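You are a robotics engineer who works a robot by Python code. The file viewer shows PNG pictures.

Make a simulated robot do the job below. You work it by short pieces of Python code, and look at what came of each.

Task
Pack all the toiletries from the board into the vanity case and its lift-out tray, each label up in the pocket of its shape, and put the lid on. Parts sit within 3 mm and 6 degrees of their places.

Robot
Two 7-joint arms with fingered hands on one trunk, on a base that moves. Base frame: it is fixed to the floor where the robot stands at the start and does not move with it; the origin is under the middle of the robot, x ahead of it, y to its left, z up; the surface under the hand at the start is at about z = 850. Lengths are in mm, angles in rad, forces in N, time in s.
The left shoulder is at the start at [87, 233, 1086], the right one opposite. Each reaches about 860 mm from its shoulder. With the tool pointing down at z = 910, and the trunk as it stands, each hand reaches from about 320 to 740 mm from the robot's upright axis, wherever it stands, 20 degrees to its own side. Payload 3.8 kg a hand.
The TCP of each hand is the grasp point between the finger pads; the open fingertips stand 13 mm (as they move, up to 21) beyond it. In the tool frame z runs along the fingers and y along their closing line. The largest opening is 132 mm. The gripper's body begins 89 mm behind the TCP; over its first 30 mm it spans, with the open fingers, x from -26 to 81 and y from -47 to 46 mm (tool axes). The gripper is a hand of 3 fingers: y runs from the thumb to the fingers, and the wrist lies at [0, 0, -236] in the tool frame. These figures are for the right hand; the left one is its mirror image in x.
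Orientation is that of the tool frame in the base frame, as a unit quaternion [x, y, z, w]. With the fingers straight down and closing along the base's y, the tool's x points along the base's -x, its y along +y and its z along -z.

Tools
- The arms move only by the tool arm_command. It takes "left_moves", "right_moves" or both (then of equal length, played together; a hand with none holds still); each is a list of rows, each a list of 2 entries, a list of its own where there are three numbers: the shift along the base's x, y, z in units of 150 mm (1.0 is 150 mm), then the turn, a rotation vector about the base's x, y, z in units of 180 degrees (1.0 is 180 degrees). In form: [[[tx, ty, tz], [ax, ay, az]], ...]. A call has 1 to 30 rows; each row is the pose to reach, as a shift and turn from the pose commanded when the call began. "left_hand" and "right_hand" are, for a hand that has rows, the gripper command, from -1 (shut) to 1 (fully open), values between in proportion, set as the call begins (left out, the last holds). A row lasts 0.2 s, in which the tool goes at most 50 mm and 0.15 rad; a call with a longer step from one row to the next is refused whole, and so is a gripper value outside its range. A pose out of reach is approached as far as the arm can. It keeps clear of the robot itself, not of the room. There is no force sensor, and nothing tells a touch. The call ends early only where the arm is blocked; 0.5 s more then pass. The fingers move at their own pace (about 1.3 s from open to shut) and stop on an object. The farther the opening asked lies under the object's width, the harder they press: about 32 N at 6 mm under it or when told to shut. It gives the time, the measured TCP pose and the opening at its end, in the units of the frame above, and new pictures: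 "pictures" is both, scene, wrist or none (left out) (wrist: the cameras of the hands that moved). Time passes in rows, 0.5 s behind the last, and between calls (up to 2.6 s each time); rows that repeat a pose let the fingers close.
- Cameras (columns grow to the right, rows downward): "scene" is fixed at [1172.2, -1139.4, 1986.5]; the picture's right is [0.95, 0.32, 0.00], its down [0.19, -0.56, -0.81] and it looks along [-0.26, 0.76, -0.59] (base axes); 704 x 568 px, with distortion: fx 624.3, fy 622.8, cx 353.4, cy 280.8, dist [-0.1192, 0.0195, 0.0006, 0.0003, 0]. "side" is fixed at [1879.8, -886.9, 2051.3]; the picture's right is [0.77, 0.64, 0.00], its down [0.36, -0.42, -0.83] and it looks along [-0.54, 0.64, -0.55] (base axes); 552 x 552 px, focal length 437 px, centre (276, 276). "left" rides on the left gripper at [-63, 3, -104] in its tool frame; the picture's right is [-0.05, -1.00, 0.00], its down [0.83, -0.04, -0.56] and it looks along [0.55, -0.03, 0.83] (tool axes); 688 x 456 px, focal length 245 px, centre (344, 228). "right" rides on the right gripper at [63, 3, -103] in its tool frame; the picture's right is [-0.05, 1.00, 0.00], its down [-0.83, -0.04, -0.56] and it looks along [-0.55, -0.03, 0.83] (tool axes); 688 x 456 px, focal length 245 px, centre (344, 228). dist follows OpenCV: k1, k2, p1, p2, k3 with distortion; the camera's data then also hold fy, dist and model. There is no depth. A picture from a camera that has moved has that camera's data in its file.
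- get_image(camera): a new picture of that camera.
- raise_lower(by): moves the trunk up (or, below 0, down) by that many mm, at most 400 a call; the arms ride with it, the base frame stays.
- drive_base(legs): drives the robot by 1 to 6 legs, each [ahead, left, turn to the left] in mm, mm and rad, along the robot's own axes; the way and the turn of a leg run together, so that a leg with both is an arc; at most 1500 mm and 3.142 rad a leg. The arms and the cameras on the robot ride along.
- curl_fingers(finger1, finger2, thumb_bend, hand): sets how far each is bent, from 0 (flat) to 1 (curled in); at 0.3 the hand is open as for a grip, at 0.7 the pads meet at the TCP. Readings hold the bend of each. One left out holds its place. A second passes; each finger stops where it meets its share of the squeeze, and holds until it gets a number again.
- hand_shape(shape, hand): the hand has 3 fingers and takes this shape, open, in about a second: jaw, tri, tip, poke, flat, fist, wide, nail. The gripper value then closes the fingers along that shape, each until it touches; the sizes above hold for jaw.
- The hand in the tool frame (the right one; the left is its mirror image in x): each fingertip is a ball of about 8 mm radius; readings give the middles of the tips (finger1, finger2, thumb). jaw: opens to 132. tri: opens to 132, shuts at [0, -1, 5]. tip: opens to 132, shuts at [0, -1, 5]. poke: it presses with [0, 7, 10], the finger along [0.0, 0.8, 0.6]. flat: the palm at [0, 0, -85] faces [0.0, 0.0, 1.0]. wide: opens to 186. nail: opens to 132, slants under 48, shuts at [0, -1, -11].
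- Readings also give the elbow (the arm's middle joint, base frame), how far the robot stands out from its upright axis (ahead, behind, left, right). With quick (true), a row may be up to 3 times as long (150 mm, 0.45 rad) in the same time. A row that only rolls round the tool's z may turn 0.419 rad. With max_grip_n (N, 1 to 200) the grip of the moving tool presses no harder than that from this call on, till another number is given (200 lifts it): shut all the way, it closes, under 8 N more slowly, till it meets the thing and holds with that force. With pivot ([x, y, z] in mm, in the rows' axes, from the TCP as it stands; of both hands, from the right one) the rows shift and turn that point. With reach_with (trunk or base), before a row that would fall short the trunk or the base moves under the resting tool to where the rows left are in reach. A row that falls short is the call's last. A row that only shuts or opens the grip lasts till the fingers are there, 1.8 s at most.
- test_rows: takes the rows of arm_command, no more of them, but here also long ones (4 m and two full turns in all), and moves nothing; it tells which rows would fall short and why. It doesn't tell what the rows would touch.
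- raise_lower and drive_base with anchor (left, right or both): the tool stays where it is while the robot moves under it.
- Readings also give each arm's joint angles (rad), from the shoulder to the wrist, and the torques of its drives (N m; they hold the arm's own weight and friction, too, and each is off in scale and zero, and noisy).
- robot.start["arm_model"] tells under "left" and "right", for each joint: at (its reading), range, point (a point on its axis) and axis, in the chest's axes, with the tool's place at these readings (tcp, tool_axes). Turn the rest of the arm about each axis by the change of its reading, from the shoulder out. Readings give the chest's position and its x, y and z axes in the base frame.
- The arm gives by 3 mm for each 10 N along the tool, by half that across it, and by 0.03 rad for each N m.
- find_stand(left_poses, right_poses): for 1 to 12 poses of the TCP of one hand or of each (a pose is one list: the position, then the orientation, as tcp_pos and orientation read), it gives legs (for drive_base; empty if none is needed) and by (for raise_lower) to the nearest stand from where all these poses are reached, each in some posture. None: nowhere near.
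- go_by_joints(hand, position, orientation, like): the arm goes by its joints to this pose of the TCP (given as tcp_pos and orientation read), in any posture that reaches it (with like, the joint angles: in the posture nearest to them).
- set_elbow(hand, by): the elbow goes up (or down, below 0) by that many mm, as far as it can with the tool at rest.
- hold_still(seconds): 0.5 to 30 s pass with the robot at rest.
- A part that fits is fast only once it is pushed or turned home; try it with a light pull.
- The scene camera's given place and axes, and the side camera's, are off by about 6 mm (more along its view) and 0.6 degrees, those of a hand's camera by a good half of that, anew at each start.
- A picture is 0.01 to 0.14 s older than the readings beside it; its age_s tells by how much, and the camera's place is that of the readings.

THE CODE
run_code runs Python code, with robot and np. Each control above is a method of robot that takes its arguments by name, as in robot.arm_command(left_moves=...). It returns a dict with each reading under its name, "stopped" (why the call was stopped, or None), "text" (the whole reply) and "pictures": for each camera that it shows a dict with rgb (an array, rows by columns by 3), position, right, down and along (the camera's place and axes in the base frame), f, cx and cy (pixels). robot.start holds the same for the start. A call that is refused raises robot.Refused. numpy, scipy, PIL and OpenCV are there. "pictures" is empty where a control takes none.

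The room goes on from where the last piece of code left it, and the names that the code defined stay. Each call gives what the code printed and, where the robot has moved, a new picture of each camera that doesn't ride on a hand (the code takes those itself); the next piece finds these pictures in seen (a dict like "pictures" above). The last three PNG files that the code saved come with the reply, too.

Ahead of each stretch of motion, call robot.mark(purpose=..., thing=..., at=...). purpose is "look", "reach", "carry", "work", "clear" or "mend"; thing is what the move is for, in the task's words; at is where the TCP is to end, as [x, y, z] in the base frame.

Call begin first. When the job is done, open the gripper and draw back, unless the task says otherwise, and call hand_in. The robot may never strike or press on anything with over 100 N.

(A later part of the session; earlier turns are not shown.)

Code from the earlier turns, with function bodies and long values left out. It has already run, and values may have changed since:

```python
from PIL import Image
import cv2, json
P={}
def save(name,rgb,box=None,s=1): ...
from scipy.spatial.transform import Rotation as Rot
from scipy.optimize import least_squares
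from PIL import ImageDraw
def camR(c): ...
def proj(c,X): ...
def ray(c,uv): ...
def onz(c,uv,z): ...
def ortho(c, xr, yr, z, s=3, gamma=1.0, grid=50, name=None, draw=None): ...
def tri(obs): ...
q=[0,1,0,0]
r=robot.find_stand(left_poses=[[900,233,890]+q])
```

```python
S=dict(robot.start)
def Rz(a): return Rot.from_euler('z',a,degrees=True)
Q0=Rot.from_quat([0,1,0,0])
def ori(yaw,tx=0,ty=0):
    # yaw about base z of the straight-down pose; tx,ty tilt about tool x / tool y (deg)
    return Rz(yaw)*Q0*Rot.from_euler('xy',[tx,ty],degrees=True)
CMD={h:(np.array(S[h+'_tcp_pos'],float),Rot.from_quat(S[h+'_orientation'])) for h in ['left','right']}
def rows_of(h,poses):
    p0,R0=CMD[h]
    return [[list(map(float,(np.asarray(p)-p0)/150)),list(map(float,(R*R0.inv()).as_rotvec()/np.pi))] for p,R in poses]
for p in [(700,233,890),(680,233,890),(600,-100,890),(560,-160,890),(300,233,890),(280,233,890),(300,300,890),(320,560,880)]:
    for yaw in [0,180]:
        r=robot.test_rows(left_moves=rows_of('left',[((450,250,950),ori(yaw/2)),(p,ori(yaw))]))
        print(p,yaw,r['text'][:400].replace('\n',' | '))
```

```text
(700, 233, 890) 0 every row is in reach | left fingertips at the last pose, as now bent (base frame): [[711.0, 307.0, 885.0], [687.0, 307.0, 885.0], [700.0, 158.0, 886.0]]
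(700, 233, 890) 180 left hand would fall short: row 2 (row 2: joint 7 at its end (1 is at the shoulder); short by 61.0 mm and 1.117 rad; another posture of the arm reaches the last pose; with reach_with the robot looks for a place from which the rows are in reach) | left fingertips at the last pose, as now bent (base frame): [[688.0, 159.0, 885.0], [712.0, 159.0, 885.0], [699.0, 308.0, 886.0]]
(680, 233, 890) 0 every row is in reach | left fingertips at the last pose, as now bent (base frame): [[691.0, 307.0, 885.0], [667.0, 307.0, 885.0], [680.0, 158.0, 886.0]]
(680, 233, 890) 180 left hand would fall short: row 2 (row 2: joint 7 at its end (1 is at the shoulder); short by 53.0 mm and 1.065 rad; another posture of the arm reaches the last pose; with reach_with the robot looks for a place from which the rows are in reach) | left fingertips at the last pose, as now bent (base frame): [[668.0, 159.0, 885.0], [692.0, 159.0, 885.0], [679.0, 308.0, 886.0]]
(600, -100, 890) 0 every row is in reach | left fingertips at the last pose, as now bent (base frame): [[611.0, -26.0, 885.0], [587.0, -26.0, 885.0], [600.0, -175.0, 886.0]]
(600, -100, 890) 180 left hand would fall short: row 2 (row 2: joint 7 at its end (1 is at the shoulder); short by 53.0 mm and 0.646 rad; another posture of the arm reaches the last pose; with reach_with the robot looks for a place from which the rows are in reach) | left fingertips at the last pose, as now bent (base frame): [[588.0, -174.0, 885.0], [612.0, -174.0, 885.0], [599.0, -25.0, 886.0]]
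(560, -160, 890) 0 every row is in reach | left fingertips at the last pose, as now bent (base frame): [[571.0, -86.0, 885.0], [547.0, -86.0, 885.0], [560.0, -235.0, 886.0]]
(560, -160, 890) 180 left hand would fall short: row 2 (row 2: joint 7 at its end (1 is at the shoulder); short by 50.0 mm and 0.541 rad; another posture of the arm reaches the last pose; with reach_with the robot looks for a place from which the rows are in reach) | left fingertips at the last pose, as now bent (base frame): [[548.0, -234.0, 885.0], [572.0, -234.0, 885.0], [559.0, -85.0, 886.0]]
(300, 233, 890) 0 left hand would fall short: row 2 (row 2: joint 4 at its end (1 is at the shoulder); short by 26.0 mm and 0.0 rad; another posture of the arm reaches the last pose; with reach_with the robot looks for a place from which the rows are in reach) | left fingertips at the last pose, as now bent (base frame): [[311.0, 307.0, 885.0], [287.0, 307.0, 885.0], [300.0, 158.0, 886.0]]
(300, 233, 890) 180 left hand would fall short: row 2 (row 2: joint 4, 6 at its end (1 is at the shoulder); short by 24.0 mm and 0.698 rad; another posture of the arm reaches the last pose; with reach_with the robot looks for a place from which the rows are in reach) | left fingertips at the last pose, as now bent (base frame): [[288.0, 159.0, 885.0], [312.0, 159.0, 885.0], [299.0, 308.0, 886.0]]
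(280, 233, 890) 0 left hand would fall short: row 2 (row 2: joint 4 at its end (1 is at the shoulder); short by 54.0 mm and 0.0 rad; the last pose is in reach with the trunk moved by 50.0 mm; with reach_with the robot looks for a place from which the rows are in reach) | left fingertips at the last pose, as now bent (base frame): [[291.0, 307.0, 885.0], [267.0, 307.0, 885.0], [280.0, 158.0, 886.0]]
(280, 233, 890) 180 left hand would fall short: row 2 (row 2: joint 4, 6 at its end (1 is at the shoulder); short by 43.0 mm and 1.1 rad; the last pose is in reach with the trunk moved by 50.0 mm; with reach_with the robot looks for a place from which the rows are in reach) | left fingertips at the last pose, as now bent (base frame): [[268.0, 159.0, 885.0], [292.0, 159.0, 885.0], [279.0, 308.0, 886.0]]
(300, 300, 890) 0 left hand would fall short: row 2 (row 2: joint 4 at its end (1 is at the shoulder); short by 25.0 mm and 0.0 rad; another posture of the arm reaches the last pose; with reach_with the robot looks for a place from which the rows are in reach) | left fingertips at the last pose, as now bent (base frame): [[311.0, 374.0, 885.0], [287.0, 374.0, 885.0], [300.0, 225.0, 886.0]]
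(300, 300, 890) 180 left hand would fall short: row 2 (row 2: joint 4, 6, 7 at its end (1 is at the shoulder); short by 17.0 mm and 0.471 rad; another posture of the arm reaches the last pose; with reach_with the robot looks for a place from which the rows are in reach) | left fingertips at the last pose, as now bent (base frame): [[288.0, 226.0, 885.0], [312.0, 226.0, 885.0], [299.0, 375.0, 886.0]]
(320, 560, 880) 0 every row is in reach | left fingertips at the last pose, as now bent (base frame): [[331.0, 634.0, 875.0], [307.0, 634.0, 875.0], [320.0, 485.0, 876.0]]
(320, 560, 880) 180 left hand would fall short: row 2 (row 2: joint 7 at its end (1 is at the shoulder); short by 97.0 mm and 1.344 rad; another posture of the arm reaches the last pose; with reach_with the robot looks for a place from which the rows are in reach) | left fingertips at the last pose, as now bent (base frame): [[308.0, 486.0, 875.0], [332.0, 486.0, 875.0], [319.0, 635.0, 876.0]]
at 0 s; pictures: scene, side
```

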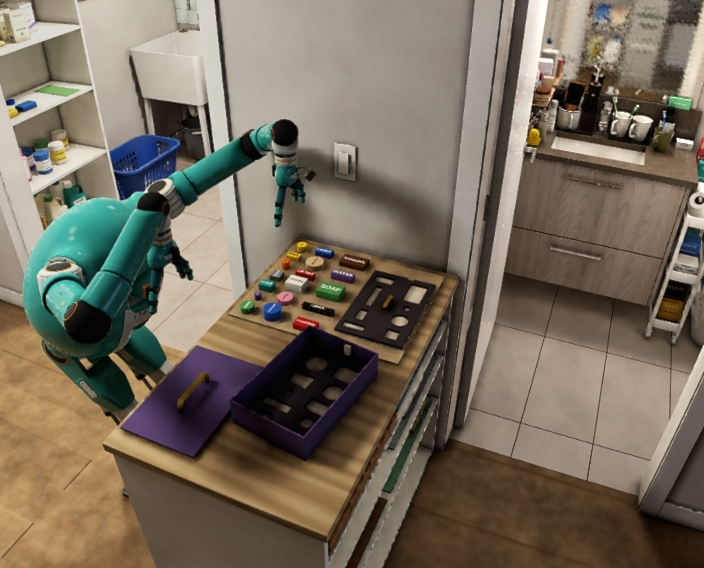

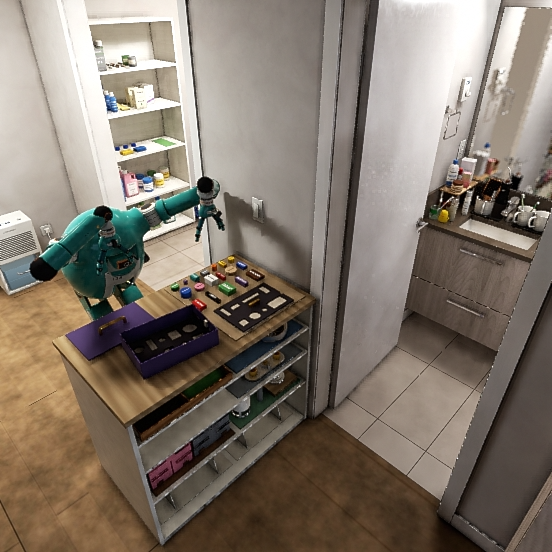

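```python
def to_cur(p,R,base,hd):
    # pose as it would be seen from the present stand
    Rr=Rz(-hd); q=Rr.apply(np.array(p,float)-[base[0],base[1],0])+[-0.6,-3.7,0]
    return q,Rr*R
def chk(base,hd,seq):
    poses=[to_cur(p,ori(y),base,hd) for p,y in seq]
    r=robot.test_rows(left_moves=rows_of('left',poses))
    return r['text'].split('\n')[0][:330]
for base,hd in [((44,-199),-20),((75,-215),-12)]:
    print(base,hd)
    for seq in [[((594,-101,1000),-20),((425,90,960),-4),((425,90,880),-4),((425,90,1000),-4),((655,-265,1000),-11),((655,-265,890),-11)],
                [((594,-101,1000),-20),((450,430,960),-4),((450,430,880),-4),((450,430,1000),-4),((735,-250,1000),-11),((735,-250,890),-11)],
                [((594,-101,1000),-20),((432,200,960),-4),((432,200,880),-4),((432,200,1000),-4),((725,-295,1000),-11),((725,-295,890),-11)],
                [((594,-101,1000),-20),((630,325,960),-4),((630,325,880),-4),((630,325,1000),-4),((775,-75,1000),-11),((775,-75,890),-11)],
                ]:
        print('  ',seq[2],seq[-1],chk(base,hd,seq))
for base,hd in [((104,-204),-20),((125,-215),-15)]:
    print(base,hd)
    for seq in [[((594,-101,1000),-20),((805,250,960),-94),((805,250,890),-94),((805,250,1000),-94),((705,-165,1000),-101),((705,-165,930),-101)],
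                [((594,-101,1000),-20),((428,148,960),-4),((428,148,875),-4),((428,148,1000),-4),((760,-160,1000),-11),((760,-160,920),-11)],
                [((594,-101,1000),-20),((635,410,960),-4),((635,410,875),-4),((635,410,1000),-4),((775,-90,1000),-101),((775,-90,920),-101)],
                [((594,-101,1000),-20),((460,-250,960),-94),((460,-250,890),-94),((460,-250,1020),-94),((705,-165,1020),-101),((705,-165,975),-101)],
                ]:
        print('  ',seq[2],seq[-1],chk(base,hd,seq))
```

```text
(44, -199) -20
   ((425, 90, 880), -4) ((655, -265, 890), -11) left hand would fall short: row 3 (row 3: joint 2, 4 at its end (1 is at the shoulder); short by 21.0 mm and 0.0 rad; another posture of the arm reaches the last pose; with reach_with the robot looks for a place from which the rows are in reach)
   ((450, 430, 880), -4) ((735, -250, 890), -11) every row is in reach
   ((432, 200, 880), -4) ((725, -295, 890), -11) left hand would fall short: row 2, 3, 4 (row 2: joint 2 at its end (1 is at the shoulder); short by 11.0 mm and 0.017 rad; another posture of the arm reaches the last pose; with reach_with the robot looks for a place from which the rows are in reach)
   ((630, 325, 880), -4) ((775, -75, 890), -11) every row is in reach
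(75, -215) -12
   ((425, 90, 880), -4) ((655, -265, 890), -11) left hand would fall short: row 3 (row 3: joint 2, 4 at its end (1 is at the shoulder); short by 20.0 mm and 0.0 rad; another posture of the arm reaches the last pose; with reach_with the robot looks for a place from which the rows are in reach)
   ((450, 430, 880), -4) ((735, -250, 890), -11) every row is in reach
   ((432, 200, 880), -4) ((725, -295, 890), -11) every row is in reach
   ((630, 325, 880), -4) ((775, -75, 890), -11) every row is in reach
(104, -204) -20
   ((805, 250, 890), -94) ((705, -165, 930), -101) left hand would fall short: row 2, 3, 4, 5 (row 2: joint 7 at its end (1 is at the shoulder); short by 35.0 mm and 0.105 rad; another posture of the arm reaches the last pose; with reach_with the robot looks for a place from which the rows are in reach)
   ((428, 148, 875), -4) ((760, -160, 920), -11) left hand would fall short: row 2, 3, 4 (row 2: joint 2, 4 at its end (1 is at the shoulder); short by 35.0 mm and 0.035 rad; another posture of the arm reaches the last pose; with reach_with the robot looks for a place from which the rows are in reach)
   ((635, 410, 875), -4) ((775, -90, 920), -101) every row is in reach
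   ((460, -250, 890), -94) ((705, -165, 975), -101) every row is in reach
(125, -215) -15
   ((805, 250, 890), -94) ((705, -165, 930), -101) left hand would fall short: row 2, 3, 4, 5 (row 2: joint 7 at its end (1 is at the shoulder); short by 33.0 mm and 0.105 rad; another posture of the arm reaches the last pose; with reach_with the robot looks for a place from which the rows are in reach)
   ((428, 148, 875), -4) ((760, -160, 920), -11) left hand would fall short: row 2, 3, 4 (row 2: joint 2, 4 at its end (1 is at the shoulder); short by 33.0 mm and 0.035 rad; another posture of the arm reaches the last pose; with reach_with the robot looks for a place from which the rows are in reach)
   ((635, 410, 875), -4) ((775, -90, 920), -101) every row is in reach
   ((460, -250, 890), -94) ((705, -165, 975), -101) every row is in reach
at 0 s; pictures: scene, side
```

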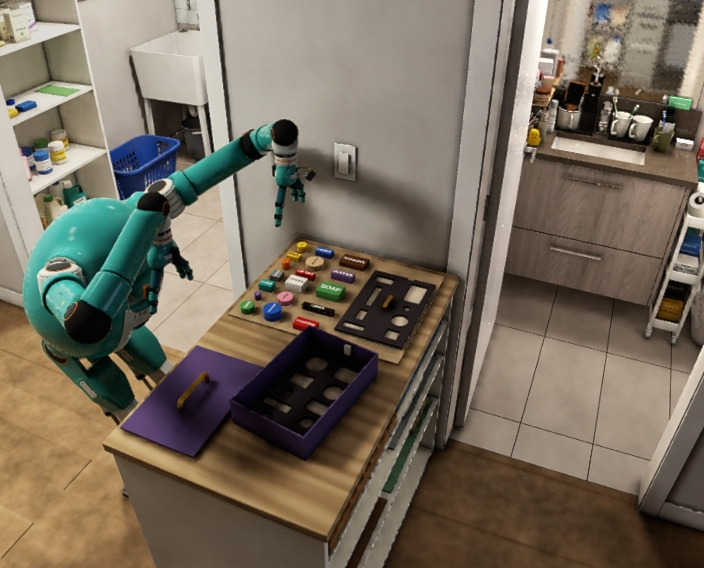

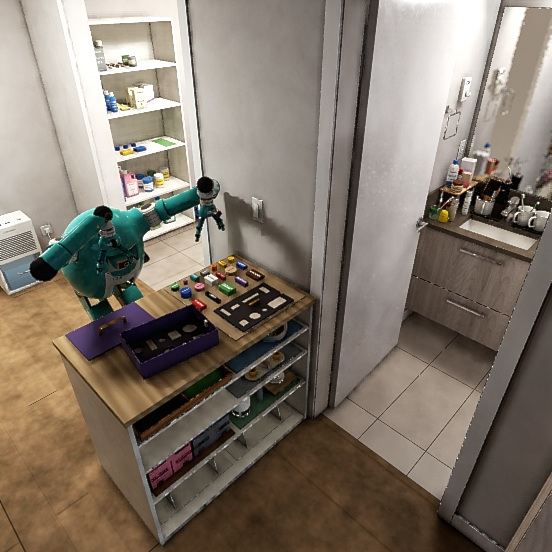

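```python
AM=robot.start['arm_model']
def fk(h,q,chest_p,chest_R):
    m=AM[h]; R=np.eye(3); t=np.zeros(3); pts=[]
    for i in range(7):
        p=np.array(m['point'][i]); a=np.array(m['axis'][i]); a=a/np.linalg.norm(a)
        pts.append(R@p+t)
        Ri=Rot.from_rotvec(a*(q[i]-m['at'][i])).as_matrix()
        t=R@(p-Ri@p)+t; R=R@Ri
    tcp=R@np.array(m['tcp'])+t; TA=R@np.array(m['tool_axes']).T
    return chest_R@tcp+chest_p, chest_R@TA, np.array(pts)@chest_R.T+chest_p
cp0=np.array(S['chest position']); cR0=np.array(S['chest axes']).T
p,R,pts=fk('left',S['left_joint angles'],cp0,cR0); print(p,R.round(3),pts.round(0))
def chest_for(base,hd):
    Rr=Rz(hd).as_matrix(); return Rr@(cp0-[-0.6,-3.7,0])+[base[0],base[1],0], Rr@cR0
def ik(h,p,R,cp,cR,q0,mar=0.03,w=0.3):
    rg=np.array(AM[h]['range']); q0=np.clip(q0,rg[:,0]+mar+1e-3,rg[:,1]-mar-1e-3)
    def f(q):
        a,B,_=fk(h,q,cp,cR)
        return np.r_[a-p,200*Rot.from_matrix(B@R.as_matrix().T).as_rotvec(),w*(q-q0)]
    r=least_squares(f,q0,bounds=(rg[:,0]+mar,rg[:,1]-mar))
    return r.x,np.linalg.norm(r.fun[:6]),fk(h,r.x,cp,cR)[2][3]
qs=np.array(S['left_joint angles'])
for base,hd in [((75,-215),-12),((120,-243),0)]:
    cp,cR=chest_for(base,hd); print(base,hd,'shoulder',fk('left',qs,cp,cR)[2][1].round())
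    for p,y in [((425,90,875),-4),((428,148,875),-4),((432,200,875),-4),((450,430,875),-4),((635,410,875),-4),((725,-295,890),-11),((775,-75,890),-11),((775,-90,920),-101),((775,-90,920),79),((805,250,890),-94),((805,250,890),86)]:
        q,e,el=ik('left',np.array(p),ori(y),cp,cR,qs); print(p,y,q.round(2),round(e,1),el.round())
```

```text
[ 482.27831227  275.55566532 1101.67145059] [[-1.    -0.001  0.   ]
 [-0.001  1.    -0.   ]
 [-0.    -0.    -1.   ]] [[  59.  173. 1065.]
 [  87.  232. 1086.]
 [ 142.  306. 1116.]
 [ 289.  458. 1201.]
 [ 363.  414. 1252.]
 [ 482.  276. 1338.]
 [ 482.  276. 1283.]]
(75, -215) -12 shoulder [ 210.   -2. 1086.]
(425, 90, 875) -4 [ 0.73  2.54 -0.63  2.48 -0.99  0.8  -1.  ] 7.7 [ 247.  210. 1312.]
(428, 148, 875) -4 [ 2.04  2.39 -1.68  2.46 -1.41  1.4  -0.95] 0.0 [ 182.  312. 1159.]
(432, 200, 875) -4 [ 2.07  2.47 -1.73  2.33 -1.42  1.42 -1.16] 0.0 [ 157.  310. 1151.]
(450, 430, 875) -4 [ 2.13  2.41 -1.91  1.5  -1.37  1.45 -1.94] 0.0 [ 176.  315. 1141.]
(635, 410, 875) -4 [ 1.6   1.78 -1.47  0.83 -1.15  1.45 -2.01] 0.0 [ 368.  277. 1134.]
(725, -295, 890) -11 [ 2.09  0.53 -1.36  0.81 -1.48  1.61 -0.83] 0.0 [ 525.  -73. 1112.]
(775, -75, 890) -11 [ 1.96  1.01 -1.32  1.01 -1.48  1.61 -1.1 ] 0.0 [ 522.   84. 1112.]
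(775, -90, 920) -101 [ 2.01  0.97 -1.29  0.97 -1.49  1.67 -2.67] 0.0 [ 524.   69. 1123.]
(775, -90, 920) 79 [ 2.04  0.98 -1.36  0.97 -1.44  1.65  0.47] 0.0 [ 523.   69. 1130.]
(805, 250, 890) -94 [ 1.75  1.43 -1.24  0.9  -1.57  1.47 -2.97] 50.3 [ 456.  209. 1110.]
(805, 250, 890) 86 [ 1.91  1.13 -1.57  0.19 -1.28  1.56 -0.37] 15.4 [ 508.  125. 1103.]
(120, -243) 0 shoulder [ 208.   -7. 1086.]
(425, 90, 875) -4 [ 0.53  2.54 -0.32  2.48 -0.99  0.76 -1.02] 1.1 [ 237.  197. 1317.]
(428, 148, 875) -4 [ 1.98  2.18 -1.58  2.44 -1.39  1.36 -0.98] 0.0 [ 180.  305. 1169.]
(432, 200, 875) -4 [ 2.    2.26 -1.65  2.31 -1.39  1.37 -1.19] 0.0 [ 156.  302. 1166.]
(450, 430, 875) -4 [ 1.97  2.17 -1.81  1.47 -1.26  1.37 -1.98] 0.0 [ 183.  307. 1163.]
(635, 410, 875) -4 [ 1.68  1.55 -1.33  0.78 -1.33  1.54 -2.02] 0.0 [ 369.  274. 1115.]
(725, -295, 890) -11 [ 2.15  0.34 -1.36  0.81 -1.47  1.6  -0.83] 0.0 [ 523.  -74. 1114.]
(775, -75, 890) -11 [ 2.02  0.8  -1.33  1.   -1.48  1.61 -1.12] 0.0 [ 519.   79. 1112.]
(775, -90, 920) -101 [ 2.06  0.77 -1.3   0.96 -1.49  1.67 -2.68] 0.0 [ 522.   65. 1124.]
(775, -90, 920) 79 [ 2.09  0.78 -1.36  0.96 -1.44  1.64  0.45] 0.0 [ 521.   65. 1130.]
(805, 250, 890) -94 [ 1.88  1.23 -1.34  0.9  -1.57  1.46 -2.97] 52.9 [ 453.  204. 1112.]
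(805, 250, 890) 86 [ 1.98  0.93 -1.57  0.19 -1.3   1.55 -0.38] 18.0 [ 505.  122. 1104.]
at 0 s; pictures: none, as the robot has not moved
```

```python
import copy,pickle
VIEWS=[]
def addview(c,name,st,tag=''):
    v=dict(c); v['name']=name; v['tag']=tag
    if name in('left','right'):
        v['tcp']=np.array(st[name+'_tcp_pos'],float); v['q']=np.array(st[name+'_orientation'],float); v['tips']=np.array(st[name+'_fingertips']); v['w']=st[name+'_grip_width']
    v['t']=st['t']; v['id']=len(VIEWS); VIEWS.append(v); return v
for c in ['scene','side','left','right']: addview(P[c],c,S,'start')
def show(r):
    print({k:r[k] for k in ['t','stopped','left_tcp_pos','left_orientation','left_grip_width','left_joint angles','left_elbow','robot x, y, heading','chest position'] if k in r})
def snap(name,tag=''):
    return addview(robot.get_image(camera=name)['pictures'][name],name,S,tag)
robot.mark(purpose='reach',thing='swabs on the board (stand that reaches board and case)',at=[586,26,1101])
r=robot.drive_base(legs=[[103,-248,0]]); S.update(r); print(r['text'])
v=snap('left','drive'); w=snap('right','drive')
save('l.png',v['rgb'],None,2); save('r.png',w['rgb'],None,2)
```

```text
t: 8.2
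left_tcp_pos: [584.3, 32.9, 1101.7]
left_orientation: [-0.005, 1.0, -0.001, 0.0]
left_grip_width: 132.2
left_shape: jaw
left_bend: [0.3, 0.3, 0.3]
left_fingertips: [[-12.5, 73.5, 5.0], [11.6, 74.1, 5.3], [-0.2, -75.1, 3.9]]
left_joint angles: [2.243, 1.386, -1.122, 1.621, -1.187, 2.011, -0.71]
left_joint torques: [11.19, 1.32, 5.51, -1.56, -0.02, -0.02, 0.02]
left_elbow: [389.0, 214.5, 1199.1]
right_tcp_pos: [451.3, -385.6, 1066.9]
right_orientation: [-0.005, 1.0, 0.002, 0.001]
right_grip_width: 131.8
right_shape: jaw
right_bend: [0.3, 0.3, 0.3]
right_fingertips: [[11.7, 74.2, 5.4], [-11.6, 74.2, 5.4], [0.4, -75.4, 4.0]]
right_joint angles: [2.126, 1.154, -0.792, 2.136, 2.164, -1.944, 0.077]
right_joint torques: [10.88, 2.7, 3.94, -2.04, -0.07, 0.05, 0.03]
right_elbow: [449.6, -656.9, 1180.4]
trunk travel left (down, up): [-375.0, 107.0]
robot x, y, heading: [106.0, -248.9, 0.013]
stands out: [570.0, 280.0, 528.0, 485.0]
chest position: [145.8, -248.7, 1073.9]
chest axes: [[0.8928, 0.0104, -0.4503], [-0.0116, 0.9999, 0.0], [0.4503, 0.0052, 0.8929]]
stopped in leg 1: the robot was blocked; the commanded pose is now the measured one
at 8 s; pictures: scene, side, l.png, r.png
```

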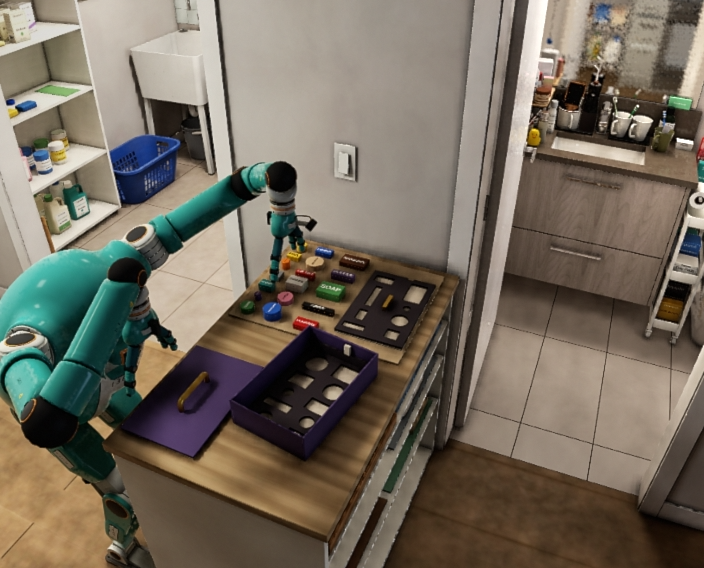

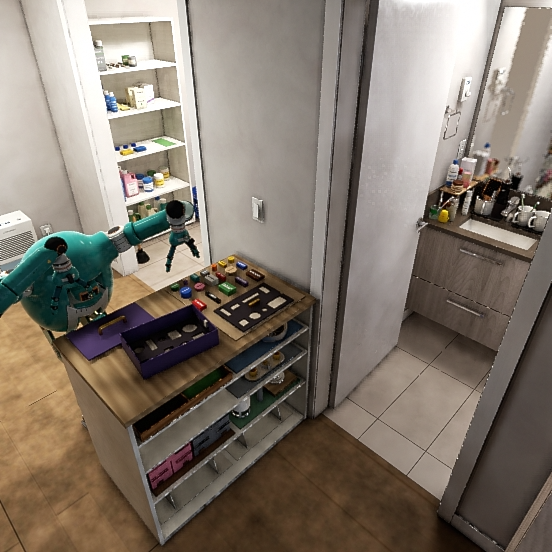

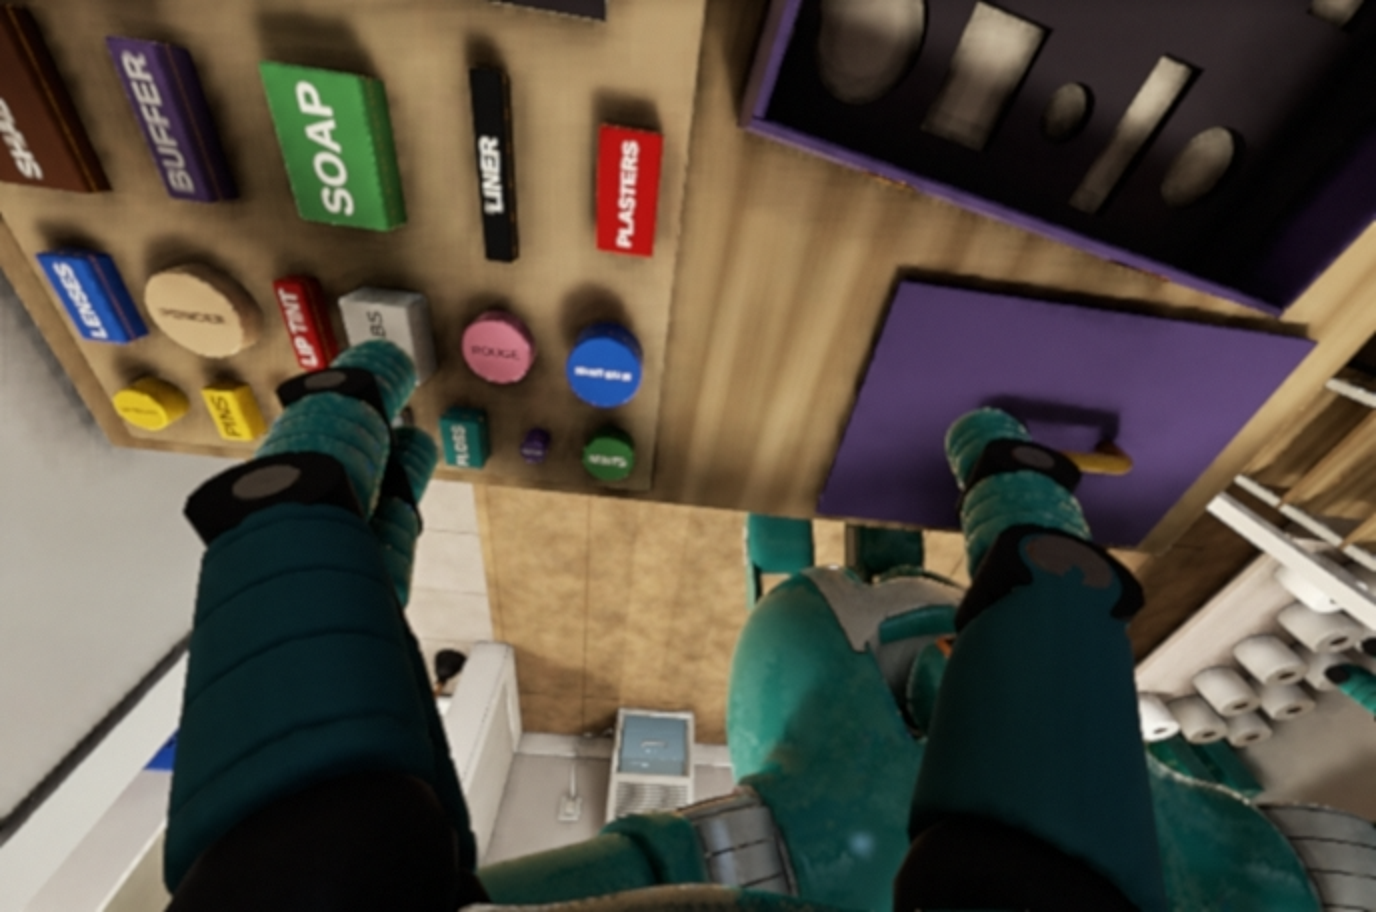

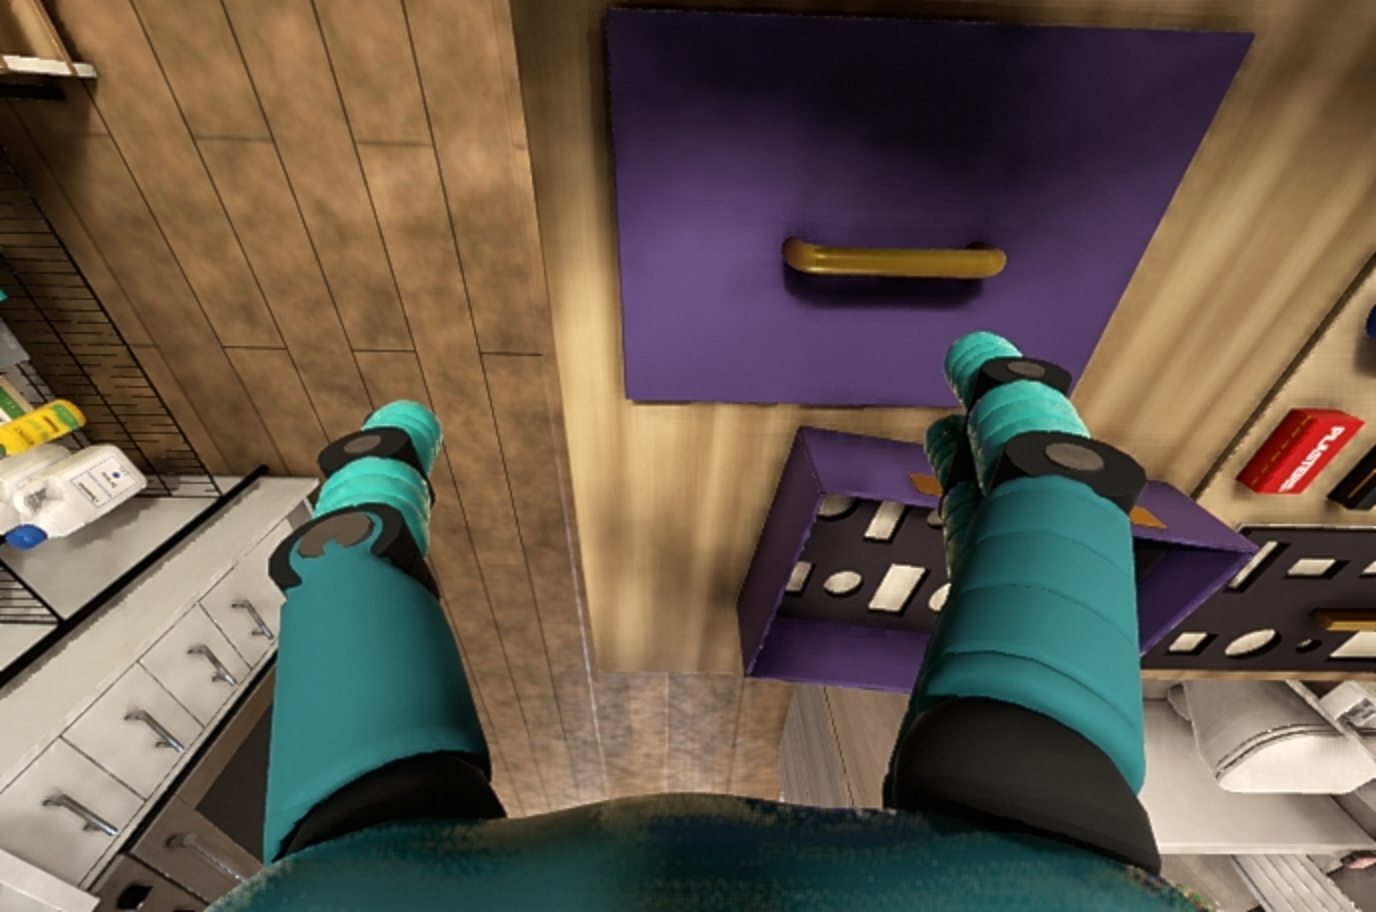

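```python
sc=snap('scene','drive'); sd=snap('side','drive')
a=P['scene']['rgb'].astype(int); b=sc['rgb'].astype(int)
d=np.clip(np.abs(a-b)*3,0,255)
save('a.png',d,(80,220,470,568),3)
save('b.png',(255*(sc['rgb']/255.)**0.6),(0,300,260,568),4)
save('c.png',(255*(sd['rgb']/255.)**0.6),(0,200,200,480),4)
```

```text
at 8 s; pictures: a.png, b.png, c.png
```

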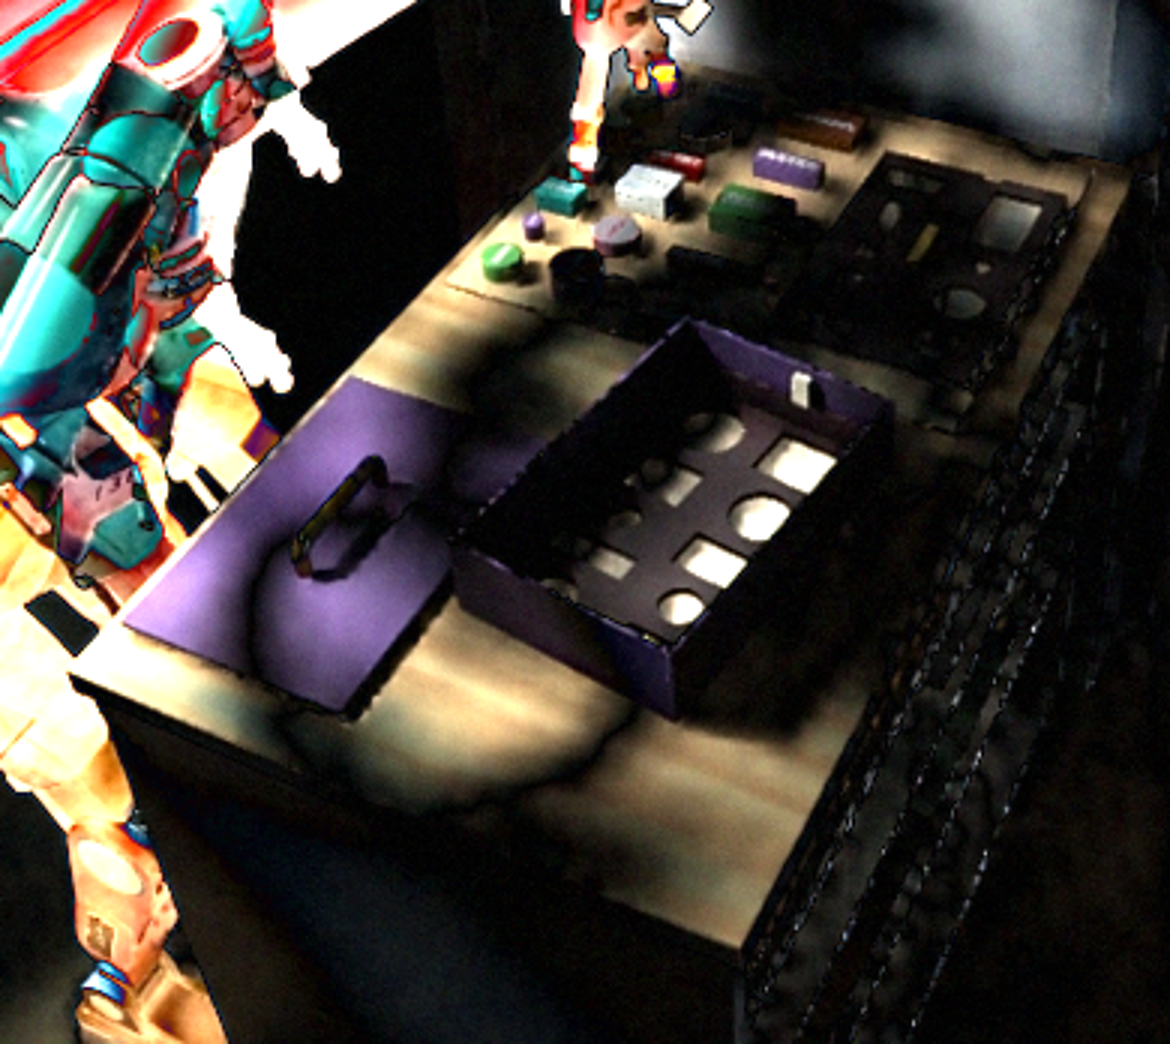

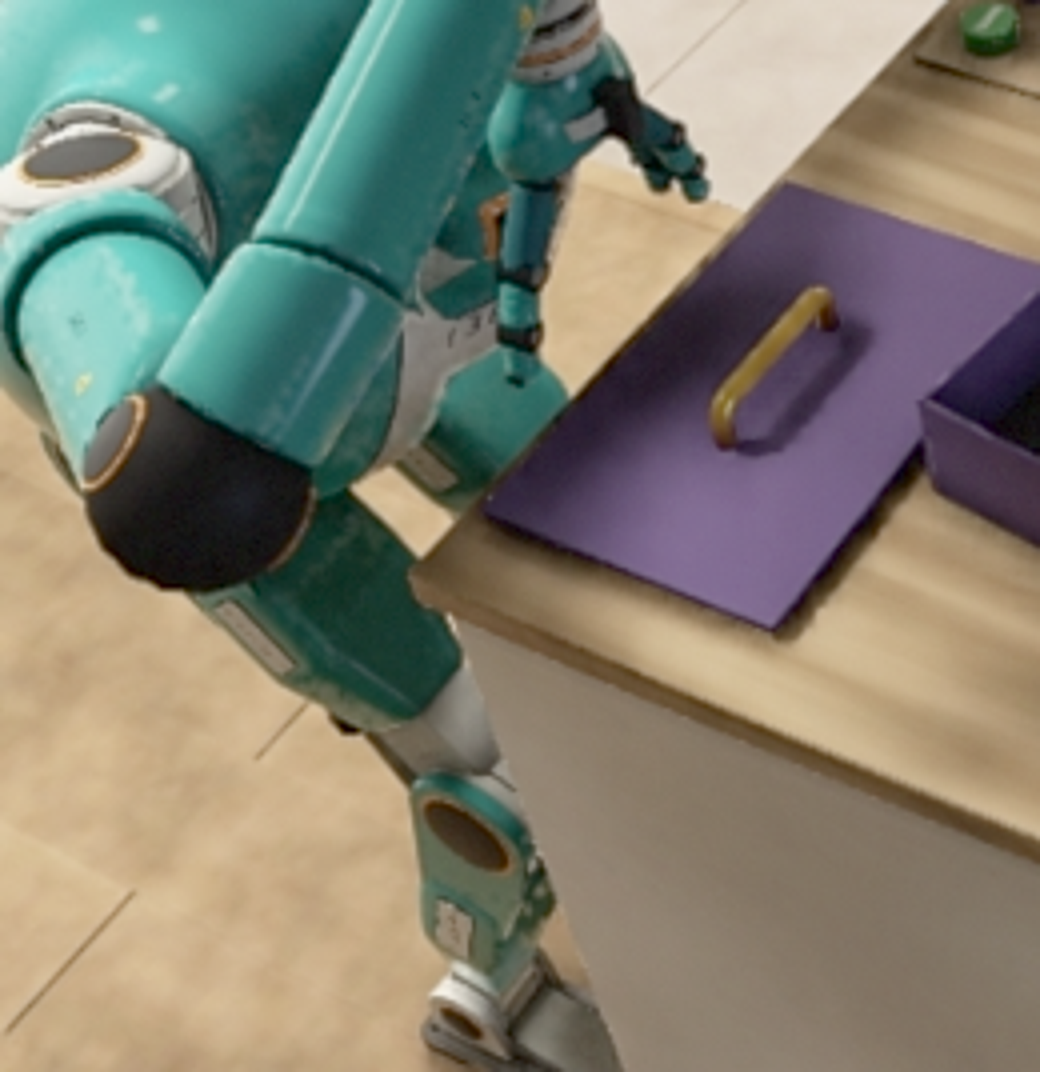

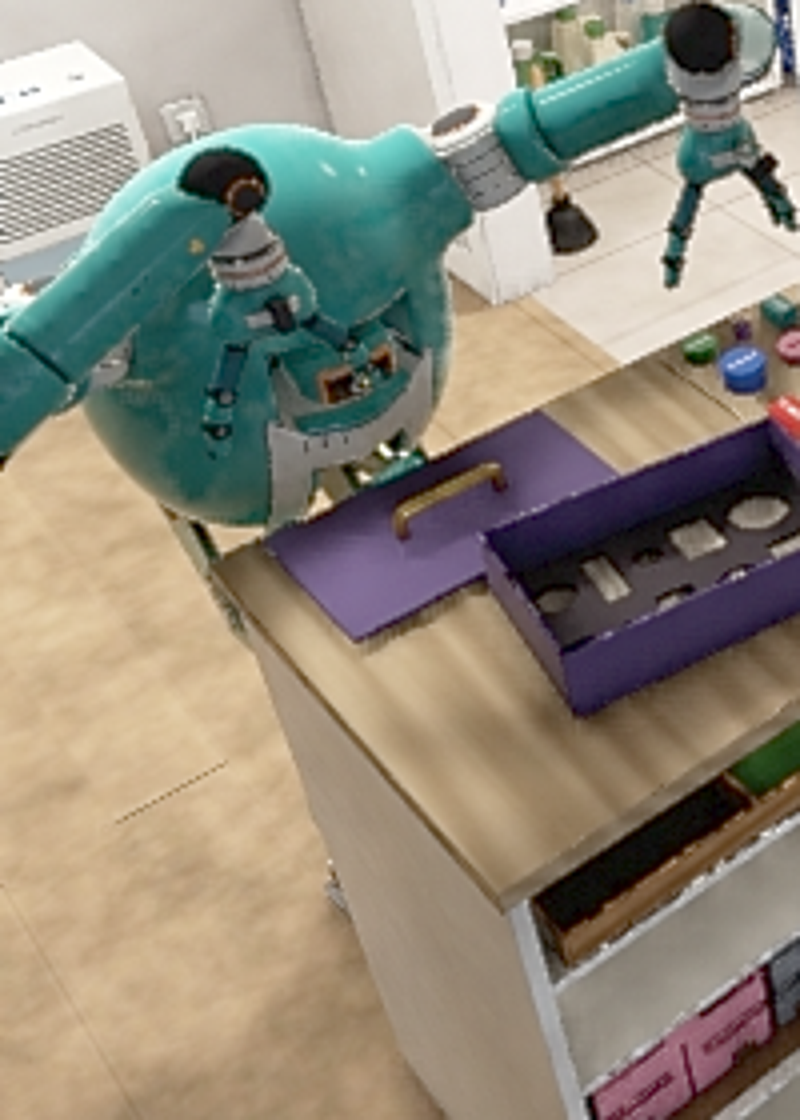

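```python
import scipy.sparse as sp
from scipy.ndimage import map_coordinates, gaussian_filter, gaussian_filter1d
PAR={}; PRI={}; OBJ={}
for cn,(st,sr) in dict(left=(2.5,0.3),right=(2.5,0.3),scene=(7,0.6),side=(7,0.6)).items():
    for i in range(6):
        k=f'{cn}.c{i}'; PAR[k]=0.; PRI[k]=(0.,st if i<3 else sr)
def vkeys(v):
    ks=[f"{v['name']}.c{i}" for i in range(6)]
    if v['name'] in('left','right'):
        for i in range(6):
            k=f"v{v['id']}.{i}"
            if k not in PAR: PAR[k]=0.; PRI[k]=(0.,0.3 if i<3 else 0.06)
            ks.append(k)
    return ks
def cam(v,noise=True):
    ks=vkeys(v); d=np.array([PAR[k] for k in ks])
    d=d[:6]+(d[6:] if len(d)>6 and noise else 0)
    if '_R' not in v: v['_R']=camR(v)
    R=v['_R']; p=np.asarray(v['position'])+R.T@d[:3]
    R2=cv2.Rodrigues(np.radians(d[3:]))[0].T@R
    c={k:v[k] for k in('f','cx','cy','fy','dist','rgb') if k in v}
    c.update(position=p,right=R2[0],down=R2[1],along=R2[2],_R=R2); return c
_camR0=camR
def camR(c):
    return c['_R'] if '_R' in c else _camR0(c)
def mk(name,kind,hole=False,views=None,**kw):
    o=dict(name=name,kind=kind,hole=hole,k={},t0=-1,t1=1e9)
    for a,val in kw.items():
        if isinstance(val,str): o['k'][a]=val
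        else: PAR[f'{name}.{a}']=float(val); o['k'][a]=f'{name}.{a}'
    if kind=='cyl': o['k']['W']=o['k']['L']
    OBJ[name]=o; return o
def g(o,a,d=0.):
    return PAR[o['k'][a]] if a in o['k'] else d
def frame(o):
    a=np.radians(g(o,'yaw')); R=np.array([[np.cos(a),-np.sin(a),0],[np.sin(a),np.cos(a),0],[0,0,1]])
    if 'rx' in o['k']: R=cv2.Rodrigues(np.radians([g(o,'rx'),g(o,'ry'),0.]))[0]@R
    t=np.array([g(o,'x'),g(o,'y'),g(o,'z')])
    if o.get('parent'):
        Rp,tp=frame(OBJ[o['parent']]); return Rp@R,Rp@t+tp
    return R,t
def okeys(o):
    ks=set(o['k'].values())
    if o.get('parent'):
        p=OBJ[o['parent']]; ks|={p['k'][a] for a in('x','y','z','yaw','rx','ry') if a in p['k']}
    return ks
def size(o): return np.array([g(o,'L')/2,g(o,'W')/2,g(o,'H')])
def world(o,U):
    R,t=frame(o); return (np.asarray(U)*size(o))@R.T+t
def hit(o,C,X,pad=0.):
    # does the segment C->X pass through solid o
    R,t=frame(o); s=size(o); c=(C-t)@R; x=(X-t)@R; d=x-c
    d=np.where(np.abs(d)<1e-9,1e-9,d)
    lo=np.array([-s[0]-pad,-s[1]-pad,0]); hi=np.array([s[0]+pad,s[1]+pad,s[2]+pad])
    t1=(lo-c)/d; t2=(hi-c)/d
    tn=np.minimum(t1,t2); tf=np.maximum(t1,t2)
    if o['kind']=='cyl':
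        A=d[:,0]**2+d[:,1]**2; B=c[0]*d[:,0]+c[1]*d[:,1]; Cc=c[0]**2+c[1]**2-(s[0]+pad)**2
        D=B*B-A*Cc; ok=D>0; sq=np.sqrt(np.maximum(D,0))
        a=np.maximum((-B-sq)/A,tn[:,2]); b=np.minimum((-B+sq)/A,tf[:,2])
        return ok&(a<b)&(a<0.999)&(b>0)
    a=tn.max(1); b=tf.min(1); return (a<b)&(a<0.999)&(b>0)
def inside(o,X,m=0.):
    R,t=frame(o); s=size(o); x=(X-t)@R
    if o['kind']=='cyl': return np.hypot(x[:,0],x[:,1])<s[0]-m
    return (np.abs(x[:,0])<s[0]-m)&(np.abs(x[:,1])<s[1]-m)
def samples(o,C,step):
    # unit points, unit tangents, kind (0 outline, 1 inner crease)
    R,t=frame(o); s=size(o); c=(C-t)@R; U=[];T=[];K=[]
    if o['kind']=='cyl':
        n=max(16,int(2*np.pi*s[0]/step)); th=np.arange(n)*2*np.pi/n
        ring=np.c_[np.cos(th),np.sin(th)]; tan=np.c_[-np.sin(th),np.cos(th)]; nor=ring
    else:
        ring=[];tan=[];nor=[]
        for ax in(0,1):
            n=max(3,int(2*s[1-ax]/step)); e=1-min(0.3,0.9*step/s[1-ax])
            for sg in(-1,1):
                for u in np.linspace(-e,e,n):
                    ring.append([sg,u] if ax==0 else [u,sg]); tan.append([0,sg] if ax==0 else [-sg,0]); nor.append([sg,0] if ax==0 else [0,sg])
        ring,tan,nor=map(lambda a:np.array(a,float),(ring,tan,nor))
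    facing=((c[:2]-ring*s[:2])*nor).sum(1)  # >0: the side face looks to the camera
    n=len(ring); top=np.c_[ring,np.ones(n)]; bot=np.c_[ring,np.zeros(n)]; tan=np.c_[tan,np.zeros(n)]
    dist=np.linalg.norm(c); thick=np.abs(facing)/dist*s[2]/step   # apparent width of that face
    if o['hole']:
        def through(Uu,z):
            X=Uu*s; Y=c+(X-c)*((z-c[2])/(X[:,2]-c[2]))[:,None]; return inside(o,Y@R.T+t,-0.01)
        m=(facing>0)&through(top,0); U+=[top[m]];T+=[tan[m]];K+=[np.zeros(m.sum())]
        m=(facing<0)&through(bot,s[2]); U+=[bot[m]];T+=[tan[m]];K+=[np.zeros(m.sum())]
        m=(facing<0)&(thick>2.0); U+=[top[m]];T+=[tan[m]];K+=[np.full(m.sum(),2)]
    else:
        m=(facing<=0); U+=[top[m]];T+=[tan[m]];K+=[np.zeros(m.sum())]
        m=(facing>0)&(thick>1.5); U+=[top[m]];T+=[tan[m]];K+=[np.ones(m.sum())]
        if not o.get('nobot'):
            m=(facing>0); U+=[bot[m]];T+=[tan[m]];K+=[np.full(m.sum(),3)]
        nz=max(2,int(s[2]/step)); zs=np.linspace(o.get('zlo',0.15),0.85,nz); vs=[]
        if o['kind']=='cyl':
            r=np.hypot(c[0],c[1])
            if r>s[0]*1.05:
                a0=np.arctan2(c[1],c[0]); da=np.arccos(s[0]/r); vs=[(np.cos(a0+da),np.sin(a0+da)),(np.cos(a0-da),np.sin(a0-da))]
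        else:
            for a in(-1,1):
                for b in(-1,1):
                    if (a*c[0]>s[0])!=(b*c[1]>s[1]): vs.append((a,b))
        if np.hypot(c[0],c[1])/dist*s[2]/step>2:
          for a,b in vs:
            U+=[np.c_[np.full(nz,a),np.full(nz,b),zs]];T+=[np.tile([0,0,1.],(nz,1))];K+=[np.zeros(nz)]
    return np.vstack(U),np.vstack(T),np.concatenate(K)
def fingermask(v,grow=0):
    m=np.zeros(v['rgb'].shape[:2],np.uint8)
    if 'tips' not in v: return m
    R=Rot.from_quat(v['q']).as_matrix(); c=cam(v)
    for tp in v['tips']:
        base=np.array([tp[0],np.sign(tp[1])*36,-92]); 
        for u in np.linspace(0,1,40):
            p=tp*(1-u)+base*u; bulge=max(0,(75-abs(tp[1]))/66)*13*np.sin(np.pi*u**0.8); p[1]+=np.sign(tp[1])*bulge
            r=9.5+min(1,u/0.25)*5.5+grow
            sph=p+r*SPH; uv=proj(c,sph@R.T+v['tcp']); uv=uv[np.abs(uv).max(1)<3000]
            if len(uv)>3: cv2.fillConvexPoly(m,cv2.convexHull(uv.astype(np.int32)),1)
    m[390:]=1
    return m
_r=np.random.RandomState(0).randn(150,3); SPH=_r/np.linalg.norm(_r,axis=1,keepdims=True)
def alive(o,v): return o['t0']<=v['id']<=o['t1']
def measure(o,v,rng=2.5,thr=5):
    c=cam(v); C=c['position']; R,t=frame(o)
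    dep=(t-C)@c['along']
    if dep<30: return None
    step=max(1.0,2.0*dep/c['f'])
    U,T,K=samples(o,C,step)
    if len(U)==0: return None
    X=world(o,U); uv=proj(c,X); tv=proj(c,X+0.1*(T*size(o)/np.linalg.norm(T*size(o),axis=1,keepdims=True))@R.T)-uv
    tv/=np.linalg.norm(tv,axis=1,keepdims=True)+1e-12; n=np.c_[-tv[:,1],tv[:,0]]
    h,w=v['rgb'].shape[:2]; ok=(uv[:,0]>4)&(uv[:,0]<w-4)&(uv[:,1]>4)&(uv[:,1]<h-4)
    if ok.sum()<4: return None
    if '_m' not in v: v['_m']=fingermask(v); v['_im']=np.stack([gaussian_filter(255*(v['rgb'][...,i]/255.)**0.8,0.5) for i in range(3)],-1)
    ii=np.clip(uv,0,[w-1,h-1]).astype(int); ok&=v['_m'][ii[:,1],ii[:,0]]==0
    for p in OBJ.values():
        if p is o or p['hole'] or p.get('ghost') or not alive(p,v) or p['name'] in o.get('ignore',()): continue
        ok&=~hit(p,C,X,pad=0.8*step)
    if 'filt' in o: ok&=o['filt'](U,K,v)
    if ok.sum()<4: return None
    U,uv,n,tv,K=U[ok],uv[ok],n[ok],tv[ok],K[ok]
    ss=np.arange(-rng-1.5,rng+1.51,0.25); prof=0
    for a in(-0.8,0,0.8):
        pts=uv[:,None]+ss[None,:,None]*n[:,None]+a*tv[:,None]-0.5
        prof=prof+np.stack([map_coordinates(v['_im'][...,i],[pts[...,1],pts[...,0]],order=1,mode='nearest') for i in range(3)],-1)/3
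    G=gaussian_filter1d(prof,2.4,axis=1,order=1,mode='nearest')*4
    if not o['hole']:
        L=G.mean(-1,keepdims=True); G=np.concatenate([1.0*L,2.0*(G-L)],-1)
    G=np.linalg.norm(G,axis=-1)
    pk=(G[:,1:-1]>=G[:,:-2])&(G[:,1:-1]>G[:,2:])&(np.abs(ss[1:-1])<=rng)
    sc=np.where(pk,G[:,1:-1]*np.exp(-0.5*(ss[1:-1]/(0.7*rng))**2),0); j=sc.argmax(1)+1; I=np.arange(len(j))
    a,b,cc=G[I,j-1],G[I,j],G[I,j+1]; off=ss[j]+0.25*0.5*(a-cc)/np.minimum(a-2*b+cc,-1e-9)
    good=(sc.max(1)>0)&(b>np.where(K==2,1.5,thr))
    wt=np.clip(b/25,0.25,1)*np.choose(K.astype(int),[1,0.6,0.8,0.6])*(1 if v['name'] in('left','right') else 0.7)
    if good.sum()<3: return None
    return dict(o=o,v=v,U=U[good],n=n[good],uv=(uv+off[:,None]*n)[good],w=wt[good],K=K[good])
def resid(m,c=None):
    return ((proj(c or cam(m['v']),world(m['o'],m['U']))-m['uv'])*m['n']).sum(1)
def solve(M,free,iters=3,scale=0.5,sig=0.8):
    free=list(dict.fromkeys(free)); ix={k:i for i,k in enumerate(free)}; n=len(free)
    for it in range(iters):
        Hh=np.zeros((n,n)); b=np.zeros(n); cams={}
        for m in M:
            v=m['v']
            if v['id'] not in cams:
                d={None:cam(v)}
                for k in vkeys(v):
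                    if k in ix: PAR[k]+=1e-3; d[k]=cam(v); PAR[k]-=1e-3
                cams[v['id']]=d
            d=cams[v['id']]; r=resid(m,d[None]); ks=[];J=[]
            for k in d:
                if k: ks.append(ix[k]); J.append((resid(m,d[k])-r)/1e-3)
            for k in okeys(m['o']):
                if k in ix: PAR[k]+=1e-3; J.append((resid(m,d[None])-r)/1e-3); PAR[k]-=1e-3; ks.append(ix[k])
            if not ks: continue
            J=np.array(J); w=m['w']**2/(1+(r/scale)**2)/sig**2
            Hh[np.ix_(ks,ks)]+=(J*w)@J.T; b[ks]-=(J*w)@r
        for k,i in ix.items():
            if k in PRI: mu,s=PRI[k]; Hh[i,i]+=1/s**2; b[i]+=(mu-PAR[k])/s**2
            else: Hh[i,i]+=1/8.**2
        dx=np.linalg.solve(Hh,b)
        for k,i in ix.items(): PAR[k]+=dx[i]
    return dict(zip(free,np.sqrt(np.diag(np.linalg.inv(Hh)))))
def fit(names,views,free=None,cams=(),rngs=(3,2,1.5),noise=False,fix=()):
    for rg in rngs:
        M=[m for nm in names for v in views if alive(OBJ[nm],v) for m in [measure(OBJ[nm],v,rg)] if m]
        fr=list(free) if free is not None else [k for nm in names for k in OBJ[nm]['k'].values()]
        fr+=[f'{c}.c{i}' for c in cams for i in range(6)]
        if noise: fr+=[k for v in views for k in vkeys(v)[6:]]
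        sd=solve(M,[k for k in fr if k not in fix],scale=max(0.4,rg/4))
    return M,sd
def wire(o):
    if o['kind']=='cyl': th=np.linspace(0,2*np.pi,40); r=np.c_[np.cos(th),np.sin(th)]
    else: r=np.array([[1,1],[1,-1],[-1,-1],[-1,1],[1,1.]])
    return [world(o,np.c_[r,np.full(len(r),z)]) for z in(1,0)]
def over(v,name,names=None,box=None,s=2,M=None,gamma=0.8,mask=False):
    rgb=255*(v['rgb']/255.)**gamma
    if mask: rgb=rgb*(1-0.35*fingermask(v)[...,None])+60*fingermask(v)[...,None]*np.array([1,0,0])
    im=Image.fromarray(rgb.astype(np.uint8)); box=box or (0,0,im.width,im.height); im=im.crop(box); im=im.resize((int(im.width*s),int(im.height*s)),Image.BICUBIC); d=ImageDraw.Draw(im); c=cam(v)
    for nm in (names if names is not None else OBJ):
        o=OBJ[nm]
        if not alive(o,v): continue
        for Wp,col in zip(wire(o),[(0,255,0),(255,0,255)]):
            uv=(proj(c,Wp)-box[:2])*s
            if np.abs(uv).max()<8000: d.line([tuple(p) for p in uv],fill=col)
    for m in M or []:
        if m['v'] is v:
            for p in (m['uv']-box[:2])*s: d.ellipse([p[0]-1,p[1]-1,p[0]+1,p[1]+1],fill=(255,255,0))
    if name: im.save(name)
    return im
def rep(names,sd=None):
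    for nm in names:
        o=OBJ[nm]; print(nm.ljust(9),' '.join(f"{a}={PAR[k]:.1f}"+(f"({sd[k]:.1f})" if sd and k in sd else '') for a,k in o['k'].items()))
V=VIEWS
pk={'lenses':((418,147),(74,298)),'powder':((548,166),(194,313)),'tint':((665,180),(300,325)),'swabs':((769,197),(372,337)),'rouge':((879,213),(495,351)),'night':((1012,232),(603,372)),'balm':((446,294),(140,408)),'pins':((535,302),(222,414)),'floss':((797,336),(459,443)),'glitter':((871,345),(533,449)),'mints':((954,356),(607,460))}
for k,(a,b) in pk.items(): print(k,tri([(V[2],np.array(a)/2),(V[4],np.array(b)/2)]))
print('board',tri([(V[2],[483,201]),(V[4],[325.5,244.5]),(V[3],[495.5,143])]),tri([(V[2],[201,171]),(V[4],[65,216])]))
print('case corner',tri([(V[4],[374,59]),(V[3],[441.5,325]),(V[5],[628,274.5])]),tri([(V[4],[640,158]),(V[3],[245,307]),(V[5],[410,245.5])]))
print('lid',tri([(V[4],[450,140]),(V[3],[365,264])]),tri([(V[4],[657,171]),(V[5],[313,199.5])]))
```

```text
lenses (array([530.1, 430.4, 880.5]), [array([-0. , -0.1]), array([0., 0.])])
powder (array([524.3, 359.2, 878.1]), [array([0.1, 0.2]), array([-0.1, -0.2])])
tint (array([520.4, 291.9, 877.4]), [array([0.2, 0.5]), array([-0.3, -0.4])])
swabs (array([519. , 233.7, 894.2]), [array([-0.5, -2.2]), array([1. , 1.7])])
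rouge (array([509.7, 162.2, 876.6]), [array([0.1, 0.4]), array([-0.2, -0.3])])
night (array([504.7,  84.8, 889.1]), [array([0.1, 0.8]), array([-0.2, -0.7])])
balm (array([448.6, 432.7, 880.5]), [array([0.1, 0.2]), array([-0.1, -0.1])])
pins (array([445.8, 376.1, 878.2]), [array([0. , 0.1]), array([-0.1, -0.1])])
floss (array([433.1, 199.8, 881.7]), [array([-0., -0.]), array([0., 0.])])
glitter (array([426.9, 145. , 875.2]), [array([0. , 0.1]), array([-0. , -0.1])])
mints (array([422.8,  85.6, 878.5]), [array([0.1, 0.3]), array([-0.1, -0.3])])
board (array([375.5,  50.4, 854.9]), [array([-1.4,  0.6]), array([0.1, 0.6]), array([-1.7,  1.8])]) (array([405.4, 486.8, 853.2]), [array([-0.8, -1.4]), array([1. , 1.2])])
case corner (array([652.1,   8.2, 921.4]), [array([-2.3,  2.1]), array([-0.7,  0.3]), array([-1. ,  0.7])]) (array([ 581.3, -305.1,  927.7]), [array([-2.5, -0.7]), array([-2. ,  0.1]), array([1.2, 0.8])])
lid (array([ 569.8, -115.3,  855.5]), [array([-1.6,  0.4]), array([-1. ,  0.6])]) (array([ 546.3, -433.5,  857.6]), [array([-1. ,  0.3]), array([-0.3,  0.6])])
at 8 s; pictures: none, as the robot has not moved
```

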